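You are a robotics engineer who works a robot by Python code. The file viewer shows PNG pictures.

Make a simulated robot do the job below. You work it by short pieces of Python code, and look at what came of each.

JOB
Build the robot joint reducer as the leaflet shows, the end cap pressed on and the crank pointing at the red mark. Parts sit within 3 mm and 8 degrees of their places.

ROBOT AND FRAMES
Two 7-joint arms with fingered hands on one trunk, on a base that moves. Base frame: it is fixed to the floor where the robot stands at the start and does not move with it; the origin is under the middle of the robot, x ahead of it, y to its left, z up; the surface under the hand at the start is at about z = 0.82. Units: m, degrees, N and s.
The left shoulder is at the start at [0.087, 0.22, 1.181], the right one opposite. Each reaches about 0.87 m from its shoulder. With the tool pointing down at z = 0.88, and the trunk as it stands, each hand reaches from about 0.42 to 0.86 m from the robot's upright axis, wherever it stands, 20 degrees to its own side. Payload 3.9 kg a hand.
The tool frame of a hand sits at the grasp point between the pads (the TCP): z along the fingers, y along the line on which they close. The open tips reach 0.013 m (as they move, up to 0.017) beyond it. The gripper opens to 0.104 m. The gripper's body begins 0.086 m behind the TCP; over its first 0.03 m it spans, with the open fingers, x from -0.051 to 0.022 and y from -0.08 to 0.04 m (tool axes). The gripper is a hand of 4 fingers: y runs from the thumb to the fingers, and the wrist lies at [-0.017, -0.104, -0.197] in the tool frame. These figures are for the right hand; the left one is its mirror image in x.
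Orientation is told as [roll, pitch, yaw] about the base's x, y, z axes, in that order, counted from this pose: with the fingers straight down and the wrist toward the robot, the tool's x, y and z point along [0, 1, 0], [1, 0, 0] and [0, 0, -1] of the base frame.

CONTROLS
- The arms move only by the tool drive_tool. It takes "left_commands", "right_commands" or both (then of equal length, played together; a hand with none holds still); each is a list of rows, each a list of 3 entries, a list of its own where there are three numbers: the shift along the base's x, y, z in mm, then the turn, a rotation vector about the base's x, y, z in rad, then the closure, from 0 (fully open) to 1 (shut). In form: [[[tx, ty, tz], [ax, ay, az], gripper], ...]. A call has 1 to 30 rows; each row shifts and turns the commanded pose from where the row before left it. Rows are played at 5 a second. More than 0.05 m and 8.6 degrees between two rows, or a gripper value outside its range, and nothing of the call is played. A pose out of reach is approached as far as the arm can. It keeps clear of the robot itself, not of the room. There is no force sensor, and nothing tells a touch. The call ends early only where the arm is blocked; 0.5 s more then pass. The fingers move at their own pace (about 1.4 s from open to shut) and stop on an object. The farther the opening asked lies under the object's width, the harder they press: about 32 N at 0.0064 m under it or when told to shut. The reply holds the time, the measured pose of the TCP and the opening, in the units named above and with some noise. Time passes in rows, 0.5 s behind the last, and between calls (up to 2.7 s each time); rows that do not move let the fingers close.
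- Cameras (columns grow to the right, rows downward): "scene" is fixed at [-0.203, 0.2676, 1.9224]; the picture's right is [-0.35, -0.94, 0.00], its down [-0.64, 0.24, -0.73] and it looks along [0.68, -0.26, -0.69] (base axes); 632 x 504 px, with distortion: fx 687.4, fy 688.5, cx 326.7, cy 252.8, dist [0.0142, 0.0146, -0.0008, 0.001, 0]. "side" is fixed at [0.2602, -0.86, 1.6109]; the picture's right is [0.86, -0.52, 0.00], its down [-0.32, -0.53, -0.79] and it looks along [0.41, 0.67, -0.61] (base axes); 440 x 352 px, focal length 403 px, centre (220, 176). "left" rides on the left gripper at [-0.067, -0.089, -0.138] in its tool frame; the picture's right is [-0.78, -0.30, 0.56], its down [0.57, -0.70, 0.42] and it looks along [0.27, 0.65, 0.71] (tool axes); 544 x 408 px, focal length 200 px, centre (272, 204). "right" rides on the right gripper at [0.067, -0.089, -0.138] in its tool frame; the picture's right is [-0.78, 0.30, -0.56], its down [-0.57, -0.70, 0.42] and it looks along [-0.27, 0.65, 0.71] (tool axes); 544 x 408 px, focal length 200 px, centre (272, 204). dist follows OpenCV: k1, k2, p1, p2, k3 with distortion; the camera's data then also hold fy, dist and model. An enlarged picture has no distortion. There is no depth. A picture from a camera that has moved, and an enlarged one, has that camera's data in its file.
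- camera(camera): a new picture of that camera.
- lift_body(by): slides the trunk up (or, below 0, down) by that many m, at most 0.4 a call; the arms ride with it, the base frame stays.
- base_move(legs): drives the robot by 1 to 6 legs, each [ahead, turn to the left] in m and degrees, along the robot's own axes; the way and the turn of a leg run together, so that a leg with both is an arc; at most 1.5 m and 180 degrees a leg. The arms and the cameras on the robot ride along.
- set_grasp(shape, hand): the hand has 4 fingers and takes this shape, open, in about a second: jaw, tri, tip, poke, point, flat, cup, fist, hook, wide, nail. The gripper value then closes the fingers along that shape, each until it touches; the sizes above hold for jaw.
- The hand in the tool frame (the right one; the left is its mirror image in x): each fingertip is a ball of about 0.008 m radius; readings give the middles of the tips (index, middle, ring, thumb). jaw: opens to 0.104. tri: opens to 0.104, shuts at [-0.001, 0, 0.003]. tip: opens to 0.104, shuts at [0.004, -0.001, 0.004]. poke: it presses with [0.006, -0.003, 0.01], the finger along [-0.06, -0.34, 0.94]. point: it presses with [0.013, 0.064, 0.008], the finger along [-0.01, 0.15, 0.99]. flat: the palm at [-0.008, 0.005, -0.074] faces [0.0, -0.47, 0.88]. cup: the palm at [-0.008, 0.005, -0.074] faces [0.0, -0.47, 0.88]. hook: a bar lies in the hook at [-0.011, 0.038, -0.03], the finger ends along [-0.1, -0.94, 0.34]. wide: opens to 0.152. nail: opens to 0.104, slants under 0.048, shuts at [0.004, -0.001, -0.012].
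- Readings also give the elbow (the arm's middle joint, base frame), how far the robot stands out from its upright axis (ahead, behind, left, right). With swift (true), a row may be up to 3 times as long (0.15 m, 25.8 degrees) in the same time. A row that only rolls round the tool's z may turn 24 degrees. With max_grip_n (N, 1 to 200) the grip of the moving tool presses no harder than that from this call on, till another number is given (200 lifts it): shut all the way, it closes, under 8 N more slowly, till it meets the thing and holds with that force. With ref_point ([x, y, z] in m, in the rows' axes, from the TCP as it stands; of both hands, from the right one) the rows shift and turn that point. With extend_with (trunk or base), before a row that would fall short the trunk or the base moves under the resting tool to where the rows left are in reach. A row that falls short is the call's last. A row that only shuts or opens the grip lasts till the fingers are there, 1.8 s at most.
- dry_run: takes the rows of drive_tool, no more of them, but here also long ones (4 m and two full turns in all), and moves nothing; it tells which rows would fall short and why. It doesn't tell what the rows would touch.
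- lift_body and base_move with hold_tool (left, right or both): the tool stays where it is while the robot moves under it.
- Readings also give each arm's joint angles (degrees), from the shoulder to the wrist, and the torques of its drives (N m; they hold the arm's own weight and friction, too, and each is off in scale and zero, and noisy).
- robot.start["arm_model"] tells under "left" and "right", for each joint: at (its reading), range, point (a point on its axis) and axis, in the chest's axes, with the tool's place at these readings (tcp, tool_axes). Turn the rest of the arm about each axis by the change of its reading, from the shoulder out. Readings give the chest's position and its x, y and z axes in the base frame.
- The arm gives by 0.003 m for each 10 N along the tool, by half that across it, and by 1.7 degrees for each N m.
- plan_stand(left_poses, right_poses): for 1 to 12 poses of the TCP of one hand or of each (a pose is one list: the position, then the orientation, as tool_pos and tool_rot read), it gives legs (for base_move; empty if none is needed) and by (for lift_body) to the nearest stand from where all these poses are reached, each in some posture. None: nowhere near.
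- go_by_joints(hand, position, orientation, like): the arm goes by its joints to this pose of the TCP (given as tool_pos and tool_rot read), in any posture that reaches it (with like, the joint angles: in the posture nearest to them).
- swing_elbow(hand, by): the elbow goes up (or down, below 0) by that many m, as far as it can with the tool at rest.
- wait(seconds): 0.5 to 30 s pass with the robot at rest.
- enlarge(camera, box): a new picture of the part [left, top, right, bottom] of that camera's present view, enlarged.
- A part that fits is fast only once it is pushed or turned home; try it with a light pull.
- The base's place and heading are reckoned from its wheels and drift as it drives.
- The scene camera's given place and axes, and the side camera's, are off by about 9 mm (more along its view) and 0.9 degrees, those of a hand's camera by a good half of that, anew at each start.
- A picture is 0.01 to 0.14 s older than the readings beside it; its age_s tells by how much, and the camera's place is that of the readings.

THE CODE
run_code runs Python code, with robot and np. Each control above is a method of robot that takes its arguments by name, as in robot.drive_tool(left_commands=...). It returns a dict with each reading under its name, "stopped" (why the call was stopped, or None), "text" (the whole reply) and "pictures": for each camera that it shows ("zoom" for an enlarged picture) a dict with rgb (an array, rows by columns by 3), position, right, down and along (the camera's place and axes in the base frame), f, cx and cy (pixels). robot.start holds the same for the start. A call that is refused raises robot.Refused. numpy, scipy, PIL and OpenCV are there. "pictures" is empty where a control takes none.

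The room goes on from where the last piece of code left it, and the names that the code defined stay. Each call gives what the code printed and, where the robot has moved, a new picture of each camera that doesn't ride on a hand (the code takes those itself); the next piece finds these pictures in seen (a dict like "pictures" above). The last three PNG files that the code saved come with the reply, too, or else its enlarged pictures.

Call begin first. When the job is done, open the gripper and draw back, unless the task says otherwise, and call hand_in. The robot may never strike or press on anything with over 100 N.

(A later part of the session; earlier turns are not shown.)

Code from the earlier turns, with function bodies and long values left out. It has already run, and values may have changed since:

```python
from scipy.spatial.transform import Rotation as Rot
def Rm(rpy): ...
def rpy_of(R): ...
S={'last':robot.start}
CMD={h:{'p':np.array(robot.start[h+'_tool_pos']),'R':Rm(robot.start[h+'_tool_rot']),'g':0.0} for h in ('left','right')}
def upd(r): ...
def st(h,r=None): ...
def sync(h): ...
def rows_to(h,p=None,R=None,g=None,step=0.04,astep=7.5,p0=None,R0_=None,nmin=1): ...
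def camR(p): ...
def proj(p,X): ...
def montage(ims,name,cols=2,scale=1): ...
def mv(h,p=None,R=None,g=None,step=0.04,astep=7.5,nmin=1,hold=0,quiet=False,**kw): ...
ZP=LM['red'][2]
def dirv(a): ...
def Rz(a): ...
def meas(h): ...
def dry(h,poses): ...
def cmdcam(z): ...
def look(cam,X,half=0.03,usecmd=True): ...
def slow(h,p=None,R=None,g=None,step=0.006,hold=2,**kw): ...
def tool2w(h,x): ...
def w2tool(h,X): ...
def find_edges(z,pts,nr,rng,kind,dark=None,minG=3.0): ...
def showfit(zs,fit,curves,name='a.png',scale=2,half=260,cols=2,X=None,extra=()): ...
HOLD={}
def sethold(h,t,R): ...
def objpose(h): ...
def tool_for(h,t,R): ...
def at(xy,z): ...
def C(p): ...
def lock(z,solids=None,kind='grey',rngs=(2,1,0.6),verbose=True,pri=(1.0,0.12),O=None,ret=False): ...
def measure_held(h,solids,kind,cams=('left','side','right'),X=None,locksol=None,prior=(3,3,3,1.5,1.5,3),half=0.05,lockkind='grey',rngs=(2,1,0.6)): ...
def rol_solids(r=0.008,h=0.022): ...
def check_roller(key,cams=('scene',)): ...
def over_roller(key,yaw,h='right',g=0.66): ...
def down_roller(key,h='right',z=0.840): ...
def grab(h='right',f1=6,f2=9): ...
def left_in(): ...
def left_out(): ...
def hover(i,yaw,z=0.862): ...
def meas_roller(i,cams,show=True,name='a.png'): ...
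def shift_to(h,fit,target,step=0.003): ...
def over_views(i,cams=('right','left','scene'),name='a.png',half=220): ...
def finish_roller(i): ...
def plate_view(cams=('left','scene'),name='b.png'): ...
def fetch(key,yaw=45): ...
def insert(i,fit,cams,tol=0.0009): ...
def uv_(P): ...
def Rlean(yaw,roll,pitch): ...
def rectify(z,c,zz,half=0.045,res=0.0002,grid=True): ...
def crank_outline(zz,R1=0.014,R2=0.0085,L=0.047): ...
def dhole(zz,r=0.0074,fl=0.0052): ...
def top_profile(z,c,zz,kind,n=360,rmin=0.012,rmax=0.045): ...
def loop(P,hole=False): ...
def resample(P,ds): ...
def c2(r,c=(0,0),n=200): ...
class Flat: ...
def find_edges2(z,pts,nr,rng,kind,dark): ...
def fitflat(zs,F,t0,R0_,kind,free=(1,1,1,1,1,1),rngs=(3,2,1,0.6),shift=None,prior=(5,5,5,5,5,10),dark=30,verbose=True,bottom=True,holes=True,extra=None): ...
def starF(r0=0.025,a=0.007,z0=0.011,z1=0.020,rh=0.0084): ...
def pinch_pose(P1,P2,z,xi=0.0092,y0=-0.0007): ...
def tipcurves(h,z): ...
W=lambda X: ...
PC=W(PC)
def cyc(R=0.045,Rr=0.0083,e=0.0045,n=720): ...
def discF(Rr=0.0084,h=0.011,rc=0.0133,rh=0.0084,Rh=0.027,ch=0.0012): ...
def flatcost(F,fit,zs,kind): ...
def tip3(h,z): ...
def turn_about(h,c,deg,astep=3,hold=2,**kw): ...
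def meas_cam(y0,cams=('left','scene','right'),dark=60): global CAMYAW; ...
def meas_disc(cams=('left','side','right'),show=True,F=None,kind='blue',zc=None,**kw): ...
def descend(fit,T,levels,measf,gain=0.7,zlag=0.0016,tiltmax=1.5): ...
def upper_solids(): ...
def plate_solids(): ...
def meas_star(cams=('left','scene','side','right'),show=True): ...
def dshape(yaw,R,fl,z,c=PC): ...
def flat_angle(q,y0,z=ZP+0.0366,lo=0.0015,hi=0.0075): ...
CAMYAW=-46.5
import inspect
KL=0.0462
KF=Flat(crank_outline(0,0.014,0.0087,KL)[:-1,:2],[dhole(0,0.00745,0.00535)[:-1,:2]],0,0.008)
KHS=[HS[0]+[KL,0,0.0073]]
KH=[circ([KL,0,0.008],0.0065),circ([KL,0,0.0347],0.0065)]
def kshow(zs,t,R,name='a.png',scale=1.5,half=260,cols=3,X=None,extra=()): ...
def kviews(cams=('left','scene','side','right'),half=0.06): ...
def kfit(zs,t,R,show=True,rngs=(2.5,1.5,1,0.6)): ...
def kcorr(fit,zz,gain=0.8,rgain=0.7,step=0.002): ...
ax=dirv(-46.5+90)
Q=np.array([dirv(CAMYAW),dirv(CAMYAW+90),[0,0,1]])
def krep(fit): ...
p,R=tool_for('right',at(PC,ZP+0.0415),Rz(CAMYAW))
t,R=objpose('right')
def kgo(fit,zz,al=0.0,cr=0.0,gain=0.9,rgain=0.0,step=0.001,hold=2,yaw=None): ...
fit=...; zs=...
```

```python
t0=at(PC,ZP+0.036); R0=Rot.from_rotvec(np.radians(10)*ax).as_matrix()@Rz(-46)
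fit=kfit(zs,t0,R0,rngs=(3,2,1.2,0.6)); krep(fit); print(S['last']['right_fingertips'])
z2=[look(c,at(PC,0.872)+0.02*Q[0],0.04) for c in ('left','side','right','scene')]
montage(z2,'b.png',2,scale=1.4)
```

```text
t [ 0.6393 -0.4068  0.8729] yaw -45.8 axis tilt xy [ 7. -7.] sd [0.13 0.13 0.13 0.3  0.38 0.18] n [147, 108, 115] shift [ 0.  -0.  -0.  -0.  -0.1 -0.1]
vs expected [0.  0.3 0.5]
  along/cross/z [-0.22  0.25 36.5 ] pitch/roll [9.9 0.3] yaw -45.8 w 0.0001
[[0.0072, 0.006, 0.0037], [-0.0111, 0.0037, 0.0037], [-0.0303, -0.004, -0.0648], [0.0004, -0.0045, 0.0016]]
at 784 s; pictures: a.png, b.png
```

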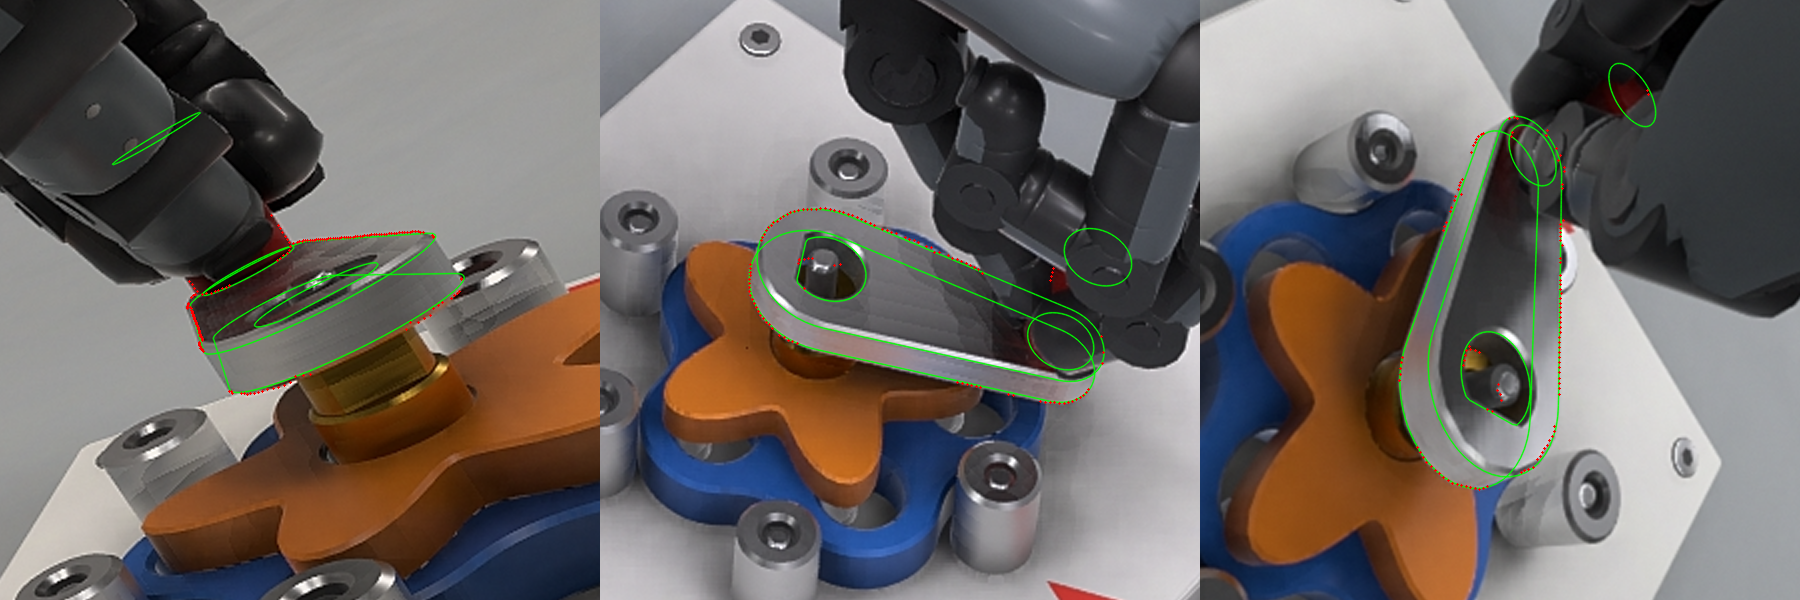

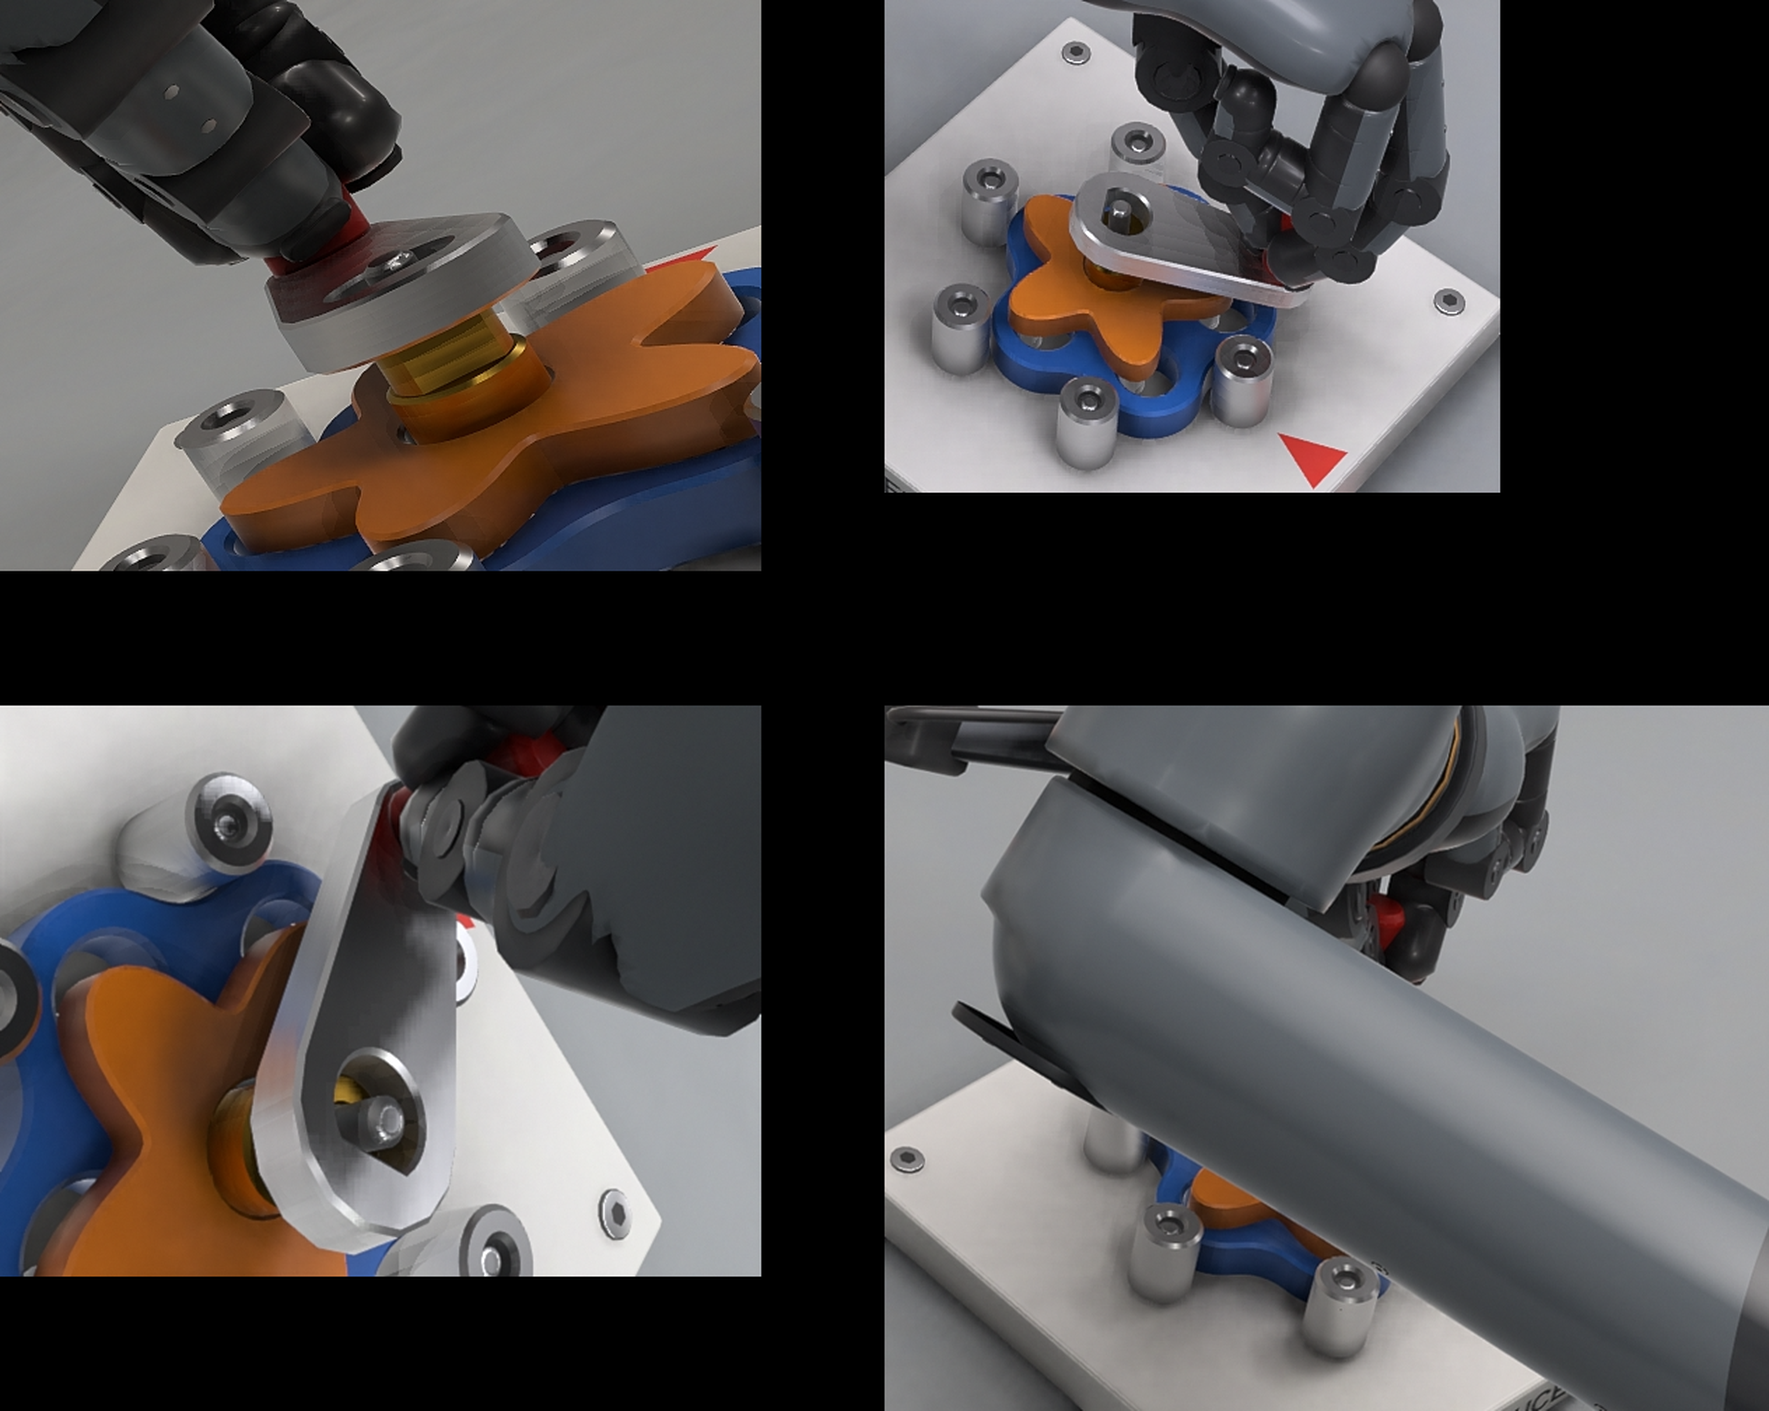

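```python
def kscore(zs,fit):
    t,R,qe=fit; n=0
    for z,(q,E) in zip(zs,qe):
        s=q['f']/(camR(q)@(t-q['position']))[2]/1000; X,nn=KF.samples(q,t,R); n+=len(find_edges(z,proj(q,X@R.T+t),nn,max(0.45*s,1.2),'grey',dark=45))
    return n
def kmulti(zs,t,R,alts=((0,0),(0.003,4),(0.006,8))):
    out=[]
    for dz,dp in alts:
        f=fitflat(zs,KF,t+[0,0,dz],Rot.from_rotvec(np.radians(dp)*Q[1]).as_matrix()@R,'grey',dark=45,rngs=(2.5,1.5,1,0.6),extra=(KHS,'red',12),verbose=False); out.append((kscore(zs,f),f))
    print('  scores',[o[0] for o in out]); fit=max(out,key=lambda o:o[0])[1]; krep(fit)
    showfit(zs,fit,KF.curves()+KH,scale=2,half=300,cols=3 if len(zs)==3 else 2,X=fit[0]+fit[1]@np.array([0.012,0,0.002])); return fit
sethold('right',fit[0],fit[1])
pit=lambda d,y=-46.2: Rot.from_rotvec(np.radians(d)*Q[1]).as_matrix()@Rz(y)
P1=tool_for('right',at(PC,ZP+0.033),pit(3)); P2=tool_for('right',at(PC,ZP+0.0275),pit(0))
dry('right',[P1,P2])
mv('right',*P1,step=0.002,astep=1.5,hold=1)
zs=kviews(('left','side','right')); fit=kmulti(zs,*objpose('right')); print(S['last']['right_fingertips'])
```

```text
in tool [-0.0019 -0.0456  0.0097]
2 every row is in reach
right fingertips at the last pose, as now bent (base frame): [[0.68, -0.436, 0.884], [0.665, -0.445, 0.887], [0.639, -0.431, 0.952], [0.668, -0.431, 0.884]]
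right pos [0.6716, -0.4351, 0.8899] rot [-8.5, -13.5, -47.7] w 0.0001 stop None t 784.8 err mm [1.7 1.  0.5]
  scores [354, 349, 226]
  along/cross/z [-0.48  0.1  34.07] pitch/roll [5.1 0.2] yaw -45.7 w 0.0001
[[0.0065, 0.0051, 0.0044], [-0.0111, 0.0037, 0.0037], [-0.0303, -0.004, -0.0648], [0.0004, -0.0045, 0.0016]]
at 785 s; pictures: scene, side, a.png
```

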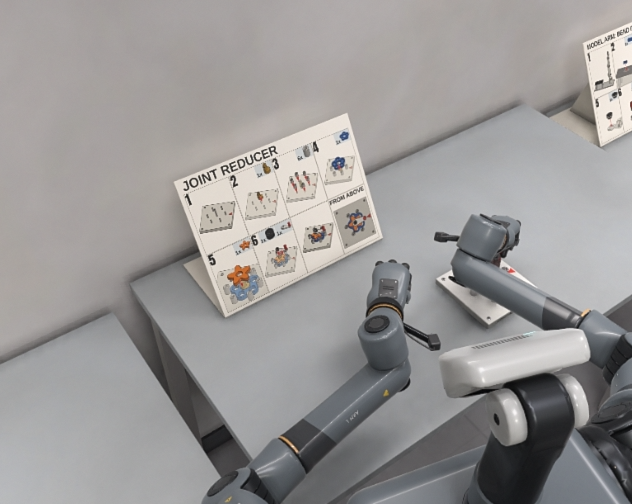

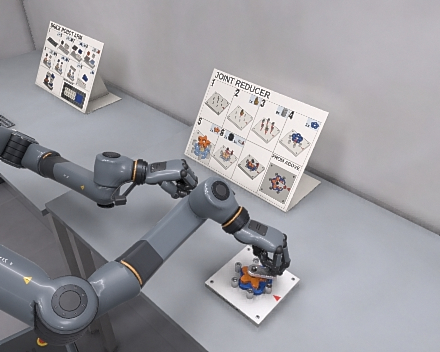

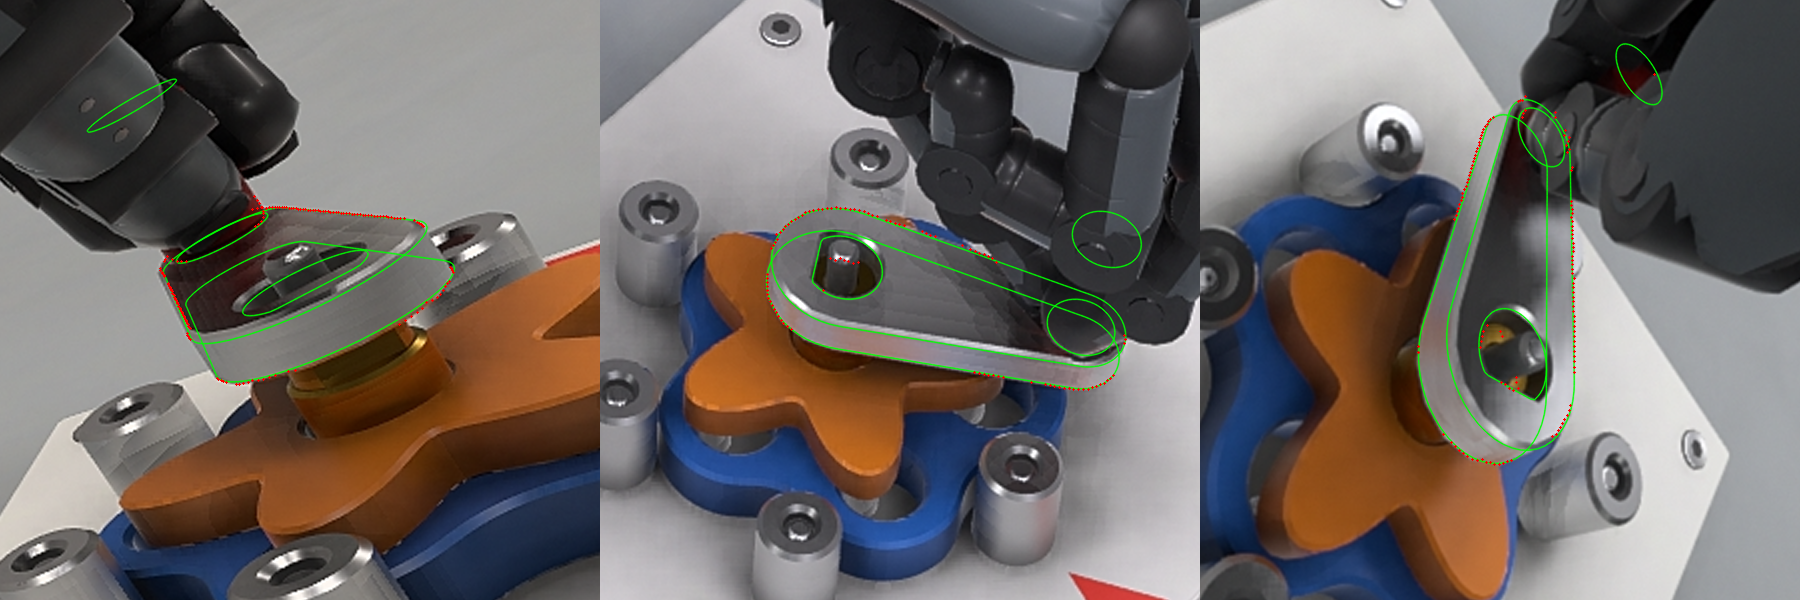

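```python
sethold('right',fit[0],fit[1])
P2=tool_for('right',at(PC,ZP+0.0295)+0.0003*Q[0],pit(-0.5,-46))
dry('right',[P2])
mv('right',*P2,step=0.001,astep=1.0,hold=1)
zs=kviews(('left','side','right')); fit=kmulti(zs,*objpose('right')); print(S['last']['right_fingertips'])
```

```text
in tool [-0.0019 -0.0458  0.0085]
1 every row is in reach
right fingertips at the last pose, as now bent (base frame): [[0.679, -0.435, 0.887], [0.664, -0.445, 0.89], [0.637, -0.429, 0.953], [0.668, -0.431, 0.887]]
right pos [0.6699, -0.4339, 0.8905] rot [-8.1, -19.5, -48.1] w 0.0001 stop None t 786.6 err mm [1.2 1.5 1.6]
  scores [315, 311, 312]
  along/cross/z [ 0.26  0.06 32.31] pitch/roll [2.9 5. ] yaw -49.9 w 0.0001
[[0.0063, 0.0035, 0.0041], [-0.0114, 0.0012, 0.0018], [-0.0303, -0.004, -0.0648], [-0.0001, -0.0029, 0.001]]
at 787 s; pictures: scene, side, a.png
```

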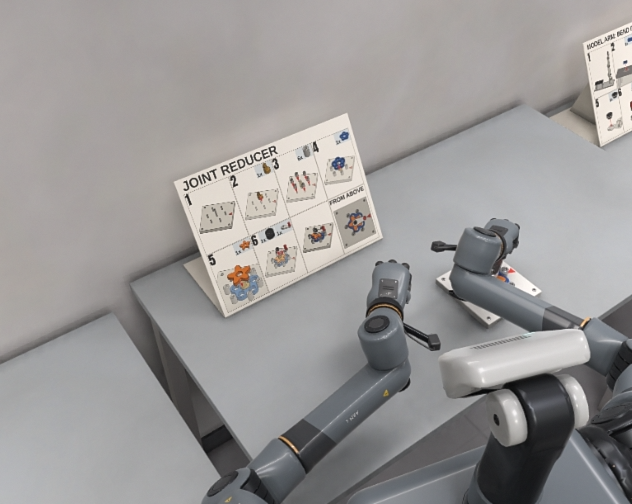

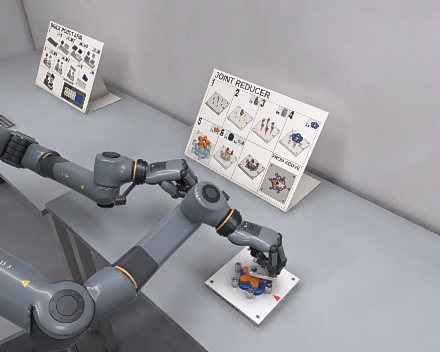

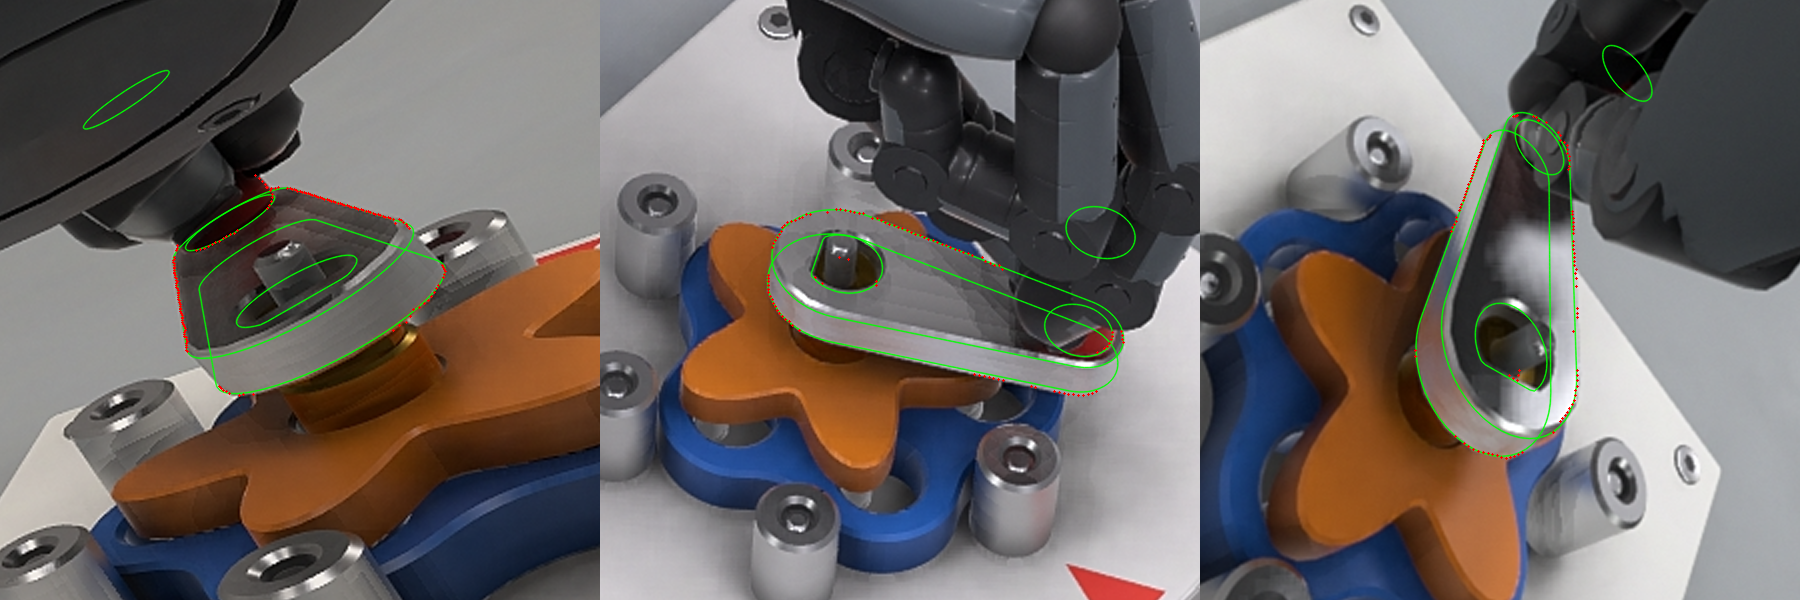

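```python
t,R=fit[:2]
for h in (0.008,0.015,0.022,0.035):
    X=t+R@np.array([KL,0,h]); print(h,'tool',w2tool('right',X).round(4),'Q',(Q@(X-at(PC,ZP))*1000).round(1))
for f in S['last']['right_fingertips']: print(f,(Q@(tool2w('right',np.array(f))-at(PC,ZP))*1000).round(1))
z2=[look(c,at(PC,0.88)+0.035*Q[0],0.035) for c in ('left','side','right','scene')]
montage(z2,'b.png',2,scale=1.3)
```

```text
0.008 tool [-0.0014  0.0009  0.0159] Q [46.7 -2.  38.2]
0.015 tool [-0.0017  0.0036  0.0094] Q [47.1 -1.4 45.1]
0.022 tool [-0.002   0.0062  0.0029] Q [47.5 -0.8 52.1]
0.035 tool [-0.0025  0.0111 -0.0091] Q [48.1  0.4 65. ]
[0.0063, 0.0035, 0.0041] [45.9  7.3 49. ]
[-0.0114, 0.0012, 0.0018] [41.6 -9.7 52.7]
[-0.0303, -0.004, -0.0648] [ 13.6 -18.3 115.6]
[-0.0001, -0.0029, 0.001] [38.4  1.7 50.6]
at 787 s; pictures: b.png
```

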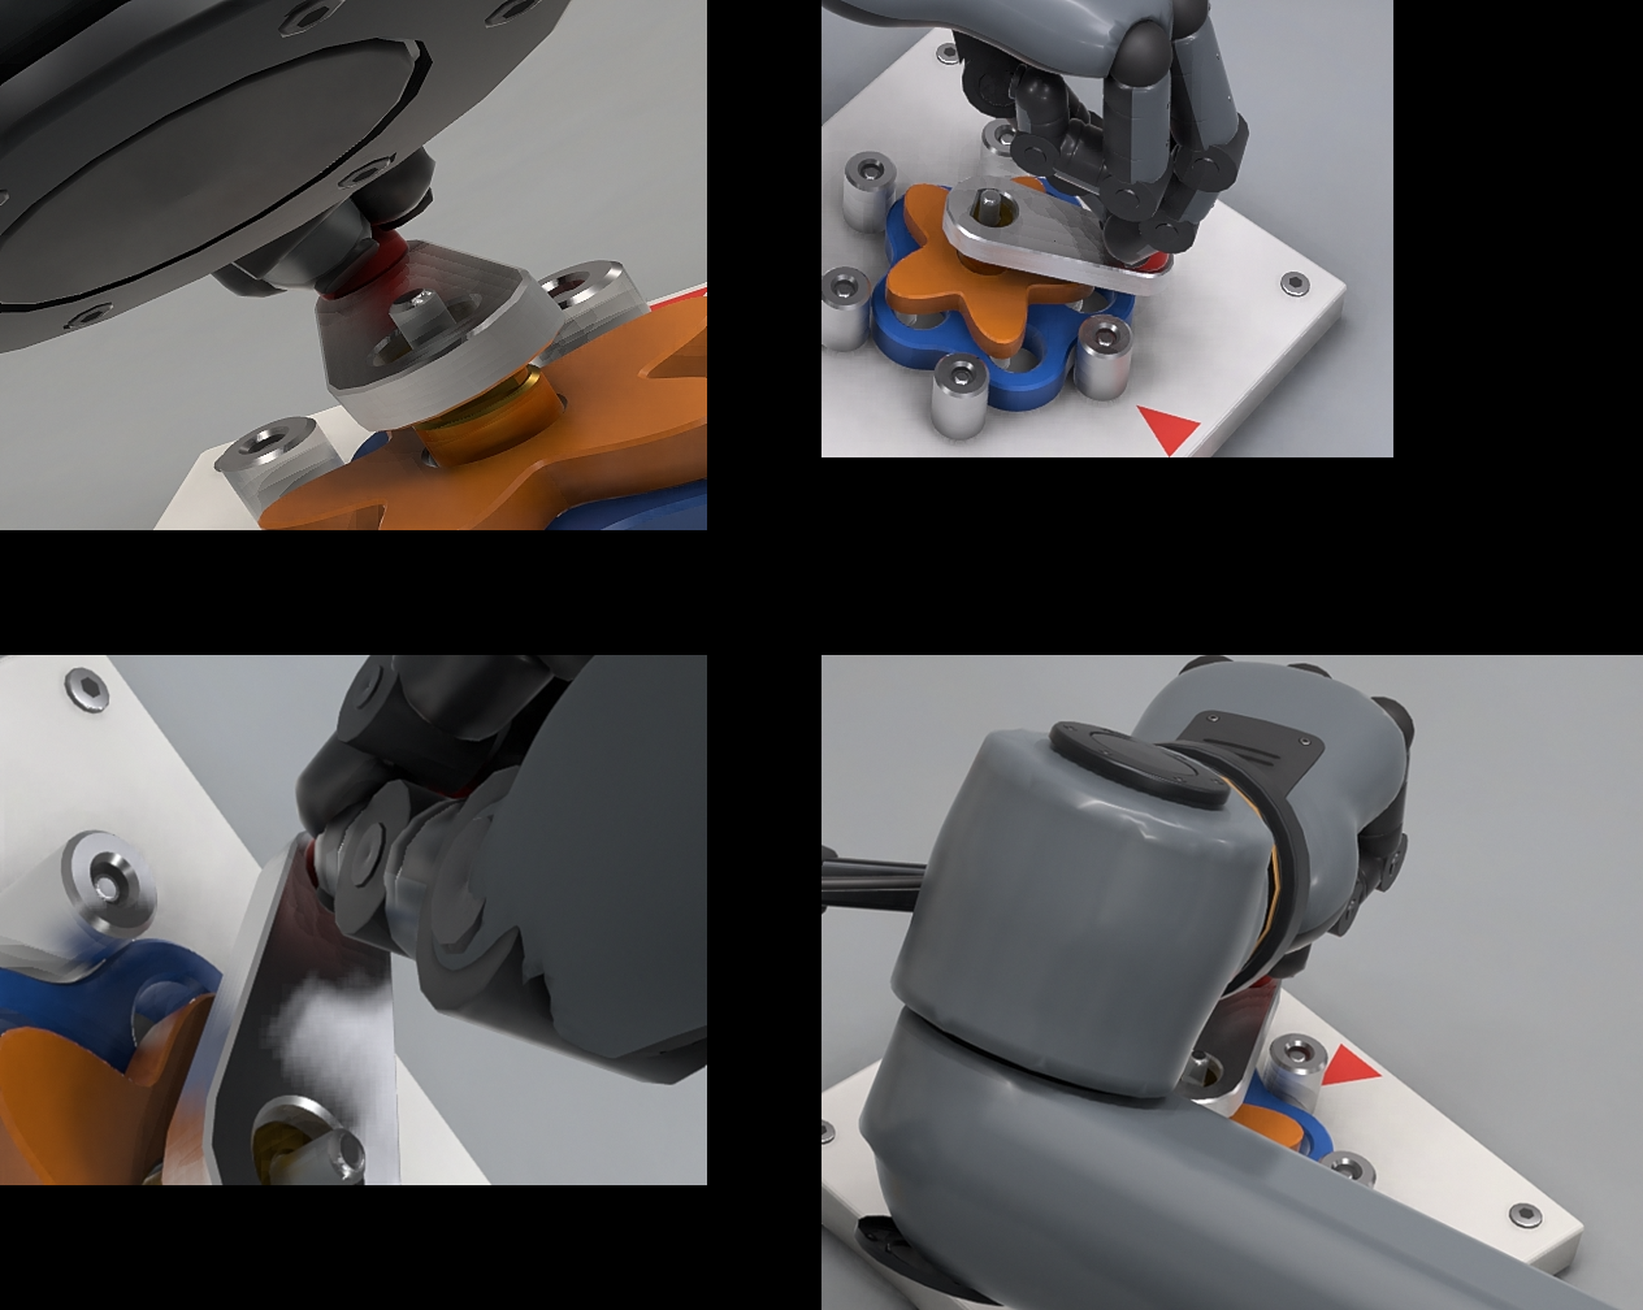

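```python
mv('right',g=0.92,nmin=3,hold=1); print(S['last']['right_fingertips'])
mv('right',g=0.83,nmin=3,hold=2); print(S['last']['right_fingertips'])
zs=kviews(('left','side','right')); fit=kmulti(zs,fit[0],fit[1],alts=((0,0),(-0.003,0),(-0.005,-2),(0,5)))
for f in S['last']['right_fingertips']: print(f,(Q@(tool2w('right',np.array(f))-at(PC,ZP))*1000).round(1))
```

```text
right pos [0.6687, -0.4347, 0.8897] rot [-8.0, -19.5, -48.2] w 0.0086 stop None t 788.8 err mm [-0.   0.7  0.8]
[[0.0077, 0.0136, 0.0035], [-0.0113, 0.0116, 0.0041], [-0.0297, -0.0072, -0.0621], [0.0015, -0.0076, 0.0021]]
right pos [0.6701, -0.4347, 0.8906] rot [-8.1, -19.6, -48.2] w 0.019 stop None t 790.9 err mm [1.4 0.7 1.7]
[[0.0077, 0.017, 0.0027], [-0.0118, 0.0173, 0.004], [-0.0305, -0.0069, -0.0549], [0.0003, -0.0164, 0.002]]
  scores [301, 302, 306, 307]
  along/cross/z [-0.53 -0.12 31.55] pitch/roll [6.1 3.3] yaw -49.8 w 0.019
[0.0077, 0.017, 0.0027] [58.3  8.5 54.6]
[-0.0118, 0.0173, 0.004] [ 57.5 -10.9  56. ]
[-0.0305, -0.0069, -0.0549] [ 14.1 -19.9 105.4]
[0.0003, -0.0164, 0.002] [26.   2.3 45.1]
at 791 s; pictures: scene, side, a.png
```

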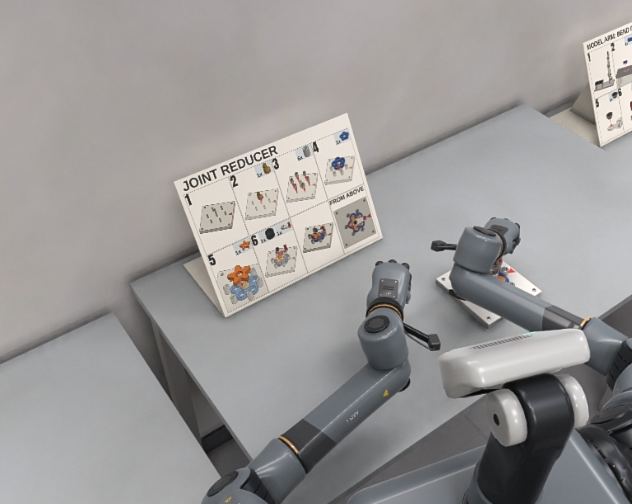

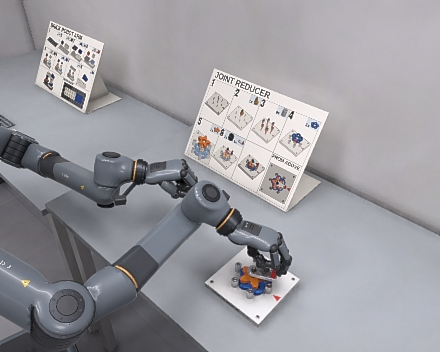

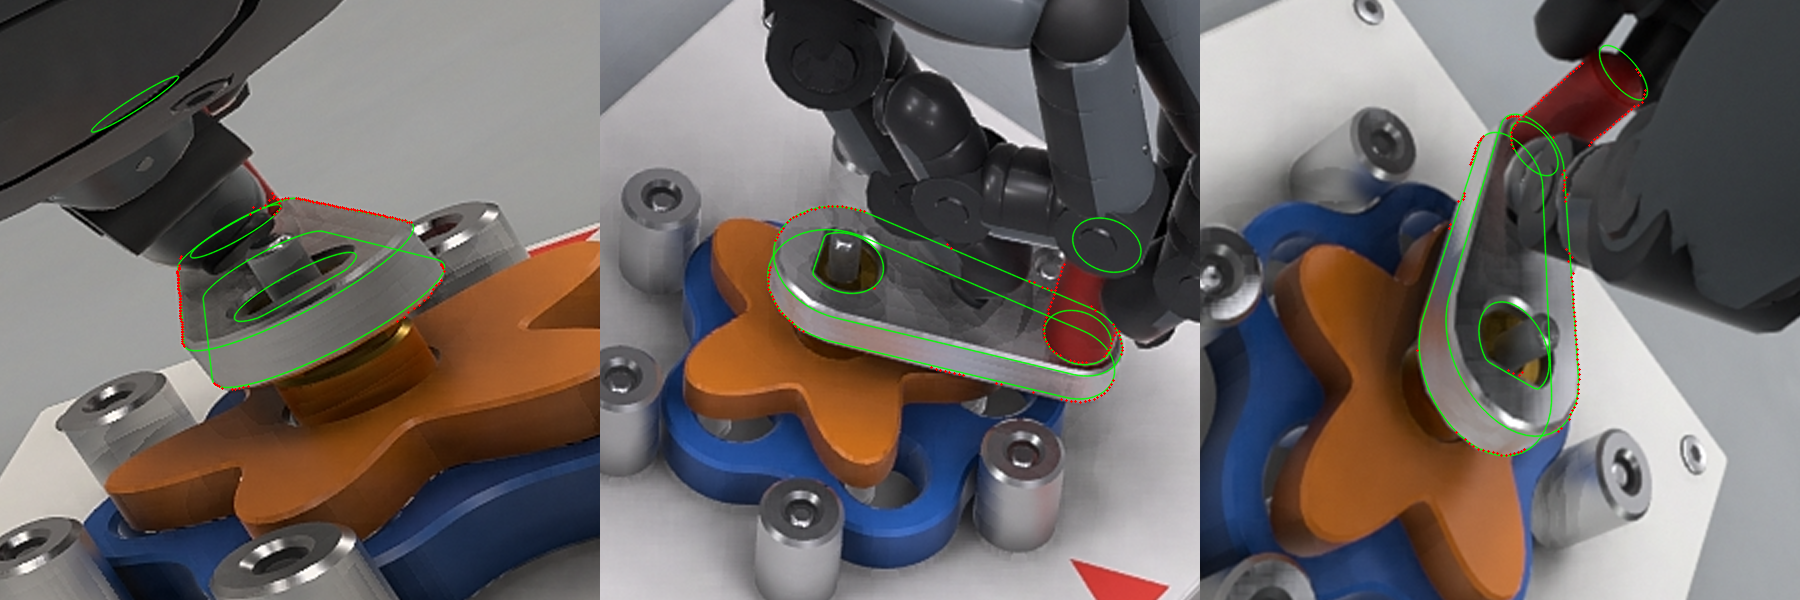

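```python
slow('right',CMD['right']['p']+0.003*Q[0]+[0,0,0.004],step=0.0015,hold=0,quiet=True)
pc_=at(PC,ZP+0.060)+0.047*dirv(-49.8)
mv('right',pc_,Rm([0,0,-49]),g=0.68,step=0.002,astep=3,quiet=True)
slow('right',pc_+[0,0,0.035],step=0.005)
def kviews2(cams=('left','scene','side','right'),half=0.06,X=None):
    zs=[]
    for c in cams:
        z=look(c,at(PC,0.865)+0.008*Q[0] if X is None else X,half if c!='right' else half+0.005); q=lock(z,upper_solids(),verbose=False,rngs=(3,1.5,0.6) if c=='right' else (2,1,0.6))
        if c in('scene','side'): q=dict(C(z),locked=True,sg=0.12)
        if c=='right': q['sg']=0.4
        zs.append(q)
    return zs
zs=kviews2(); fit=kmulti(zs,fit[0],fit[1],alts=((0,0),(-0.002,-2),(-0.0045,-5)))
```

```text
right pos [0.6723, -0.4381, 0.8944] rot [-43.2, -28.2, -37.4] w 0.0347 stop None t 795.1 err mm [ 2.7  4.9 -2. ]
PROBLEM None ['right hand out of reach, approached as far as the arm can: row 13 (row 13: the arm would meet the other arm; short by 0.0 m and 3.0 degrees)']
Traceback (most recent call last):
  File "code135", line 3, in <module>
    mv('right',pc_,Rm([0,0,-49]),g=0.68,step=0.002,astep=3,quiet=True)
    ~~^^^^^^^^^^^^^^^^^^^^^^^^^^^^^^^^^^^^^^^^^^^^^^^^^^^^^^^^^^^^^^^^
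  File "code12", line 18, in mv
    raise RuntimeError('move failed')
RuntimeError: move failed
at 795 s; pictures: scene, side
```

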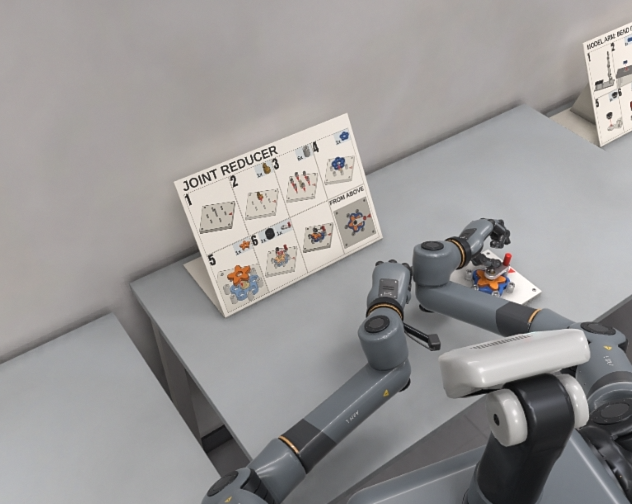

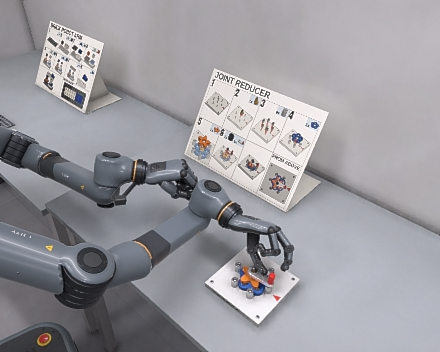

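```python
import types
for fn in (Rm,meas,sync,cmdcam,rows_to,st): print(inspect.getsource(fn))
mine={'R0','ax','t0','Q','P1','P2','pit','f','h','X','hub','H0','K0','z','zc','qs','c','res','n','K','P','uv','im','ims','q','e','k','y','p','R','t','r','z2','zz','KL','KF','KH','KHS','fh','Rg','pg','cy_','pc_','ok','dshape'}
def names(co):
    import dis
    s={i.argval for i in dis.get_instructions(co) if i.opname=='LOAD_GLOBAL'}
    for c_ in co.co_consts:
        if isinstance(c_,types.CodeType): s|=names(c_)
    return s
for k_,v in list(globals().items()):
    if isinstance(v,types.FunctionType) and v.__module__ in ('__main__',None,'builtins') or (isinstance(v,types.FunctionType) and v.__code__.co_filename.startswith('code')):
        u=names(v.__code__)&mine
        if u: print(k_,u)
print(S['last']['text'][:1500])
```

```text
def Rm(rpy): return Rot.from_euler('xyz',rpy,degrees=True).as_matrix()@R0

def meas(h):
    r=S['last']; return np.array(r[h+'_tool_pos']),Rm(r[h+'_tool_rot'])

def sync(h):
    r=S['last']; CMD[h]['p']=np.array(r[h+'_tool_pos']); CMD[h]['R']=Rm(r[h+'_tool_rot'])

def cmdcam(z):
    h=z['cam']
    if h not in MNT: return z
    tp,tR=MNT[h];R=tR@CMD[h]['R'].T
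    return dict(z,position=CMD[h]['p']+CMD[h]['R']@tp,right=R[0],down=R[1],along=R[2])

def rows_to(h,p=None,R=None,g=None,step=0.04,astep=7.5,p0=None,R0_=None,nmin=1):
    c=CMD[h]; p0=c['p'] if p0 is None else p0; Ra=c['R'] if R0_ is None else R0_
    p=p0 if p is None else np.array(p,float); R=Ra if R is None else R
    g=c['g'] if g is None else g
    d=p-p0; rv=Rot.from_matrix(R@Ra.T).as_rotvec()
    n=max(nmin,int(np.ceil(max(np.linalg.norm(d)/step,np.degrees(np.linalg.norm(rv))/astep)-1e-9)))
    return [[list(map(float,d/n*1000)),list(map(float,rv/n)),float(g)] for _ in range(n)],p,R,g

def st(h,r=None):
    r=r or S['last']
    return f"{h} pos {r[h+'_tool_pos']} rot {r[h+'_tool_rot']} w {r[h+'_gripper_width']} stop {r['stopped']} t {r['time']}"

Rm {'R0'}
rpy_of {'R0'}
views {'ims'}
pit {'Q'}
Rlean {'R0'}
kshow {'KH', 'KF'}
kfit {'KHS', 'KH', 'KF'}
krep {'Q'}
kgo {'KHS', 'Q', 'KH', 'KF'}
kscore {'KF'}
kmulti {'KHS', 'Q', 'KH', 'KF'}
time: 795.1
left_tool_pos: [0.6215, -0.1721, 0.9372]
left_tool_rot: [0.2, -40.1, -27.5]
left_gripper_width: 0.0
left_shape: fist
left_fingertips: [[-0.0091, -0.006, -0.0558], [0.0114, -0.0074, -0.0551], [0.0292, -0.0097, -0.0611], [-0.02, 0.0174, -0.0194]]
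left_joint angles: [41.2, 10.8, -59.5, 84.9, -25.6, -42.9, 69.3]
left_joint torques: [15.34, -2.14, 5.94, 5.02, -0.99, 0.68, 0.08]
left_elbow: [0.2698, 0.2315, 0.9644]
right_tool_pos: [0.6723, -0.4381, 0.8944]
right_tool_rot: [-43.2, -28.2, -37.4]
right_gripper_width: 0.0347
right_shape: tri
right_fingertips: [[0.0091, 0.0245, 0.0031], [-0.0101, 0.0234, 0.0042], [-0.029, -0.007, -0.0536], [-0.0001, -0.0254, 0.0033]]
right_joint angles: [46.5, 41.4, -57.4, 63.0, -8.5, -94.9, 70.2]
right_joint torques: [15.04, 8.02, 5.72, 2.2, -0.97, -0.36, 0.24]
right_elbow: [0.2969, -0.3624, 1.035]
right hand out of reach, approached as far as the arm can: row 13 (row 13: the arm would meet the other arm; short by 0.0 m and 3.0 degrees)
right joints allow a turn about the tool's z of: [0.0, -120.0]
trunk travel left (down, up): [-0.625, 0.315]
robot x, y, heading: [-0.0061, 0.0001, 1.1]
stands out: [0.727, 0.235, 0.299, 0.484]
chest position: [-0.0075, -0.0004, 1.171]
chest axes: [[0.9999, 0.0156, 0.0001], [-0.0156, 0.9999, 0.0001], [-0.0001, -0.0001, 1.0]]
at 795 s; pictures: none, as the robot has not moved
```

```python
R0=np.array([[0,1,0],[1,0,0],[0,0,-1]],float)
print(rpy_of(CMD['left']['R']))
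sync('right'); print(rpy_of(CMD['right']['R']),CMD['right']['p'],CMD['right']['g'])
for f_ in S['last']['right_fingertips']: print(f_,(Q@(tool2w('right',np.array(f_))-at(PC,ZP))*1000).round(1))
print('cam',tool2w('right',np.array([0.067,-0.089,-0.138])).round(3),'wrist',tool2w('right',np.array([-0.017,-0.104,-0.197])).round(3))
z2=[look(c_,at(PC,0.875)+0.02*Q[0],0.05) for c_ in ('left','side','right','scene')]
montage(z2,'b.png',2,scale=1.3)
montage([look('scene',[0.62,-0.28,0.95],0.15),look('side',[0.62,-0.28,0.95],0.17)],'a.png',2,scale=1.3)
```

```text
[-1.59027734e-15 -4.00000000e+01 -2.70000000e+01]
[-43.2 -28.2 -37.4] [ 0.6723 -0.4381  0.8944] 0.68
[0.0091, 0.0245, 0.0031] [69.8 11.1 62.1]
[-0.0101, 0.0234, 0.0042] [65.4 -4.5 72.4]
[-0.029, -0.007, -0.0536] [  9.1  12.6 106.6]
[-0.0001, -0.0254, 0.0033] [24.5 -3.1 43.9]
cam [ 0.676 -0.261  0.901] wrist [ 0.616 -0.241  0.982]
at 795 s; pictures: b.png, a.png
```

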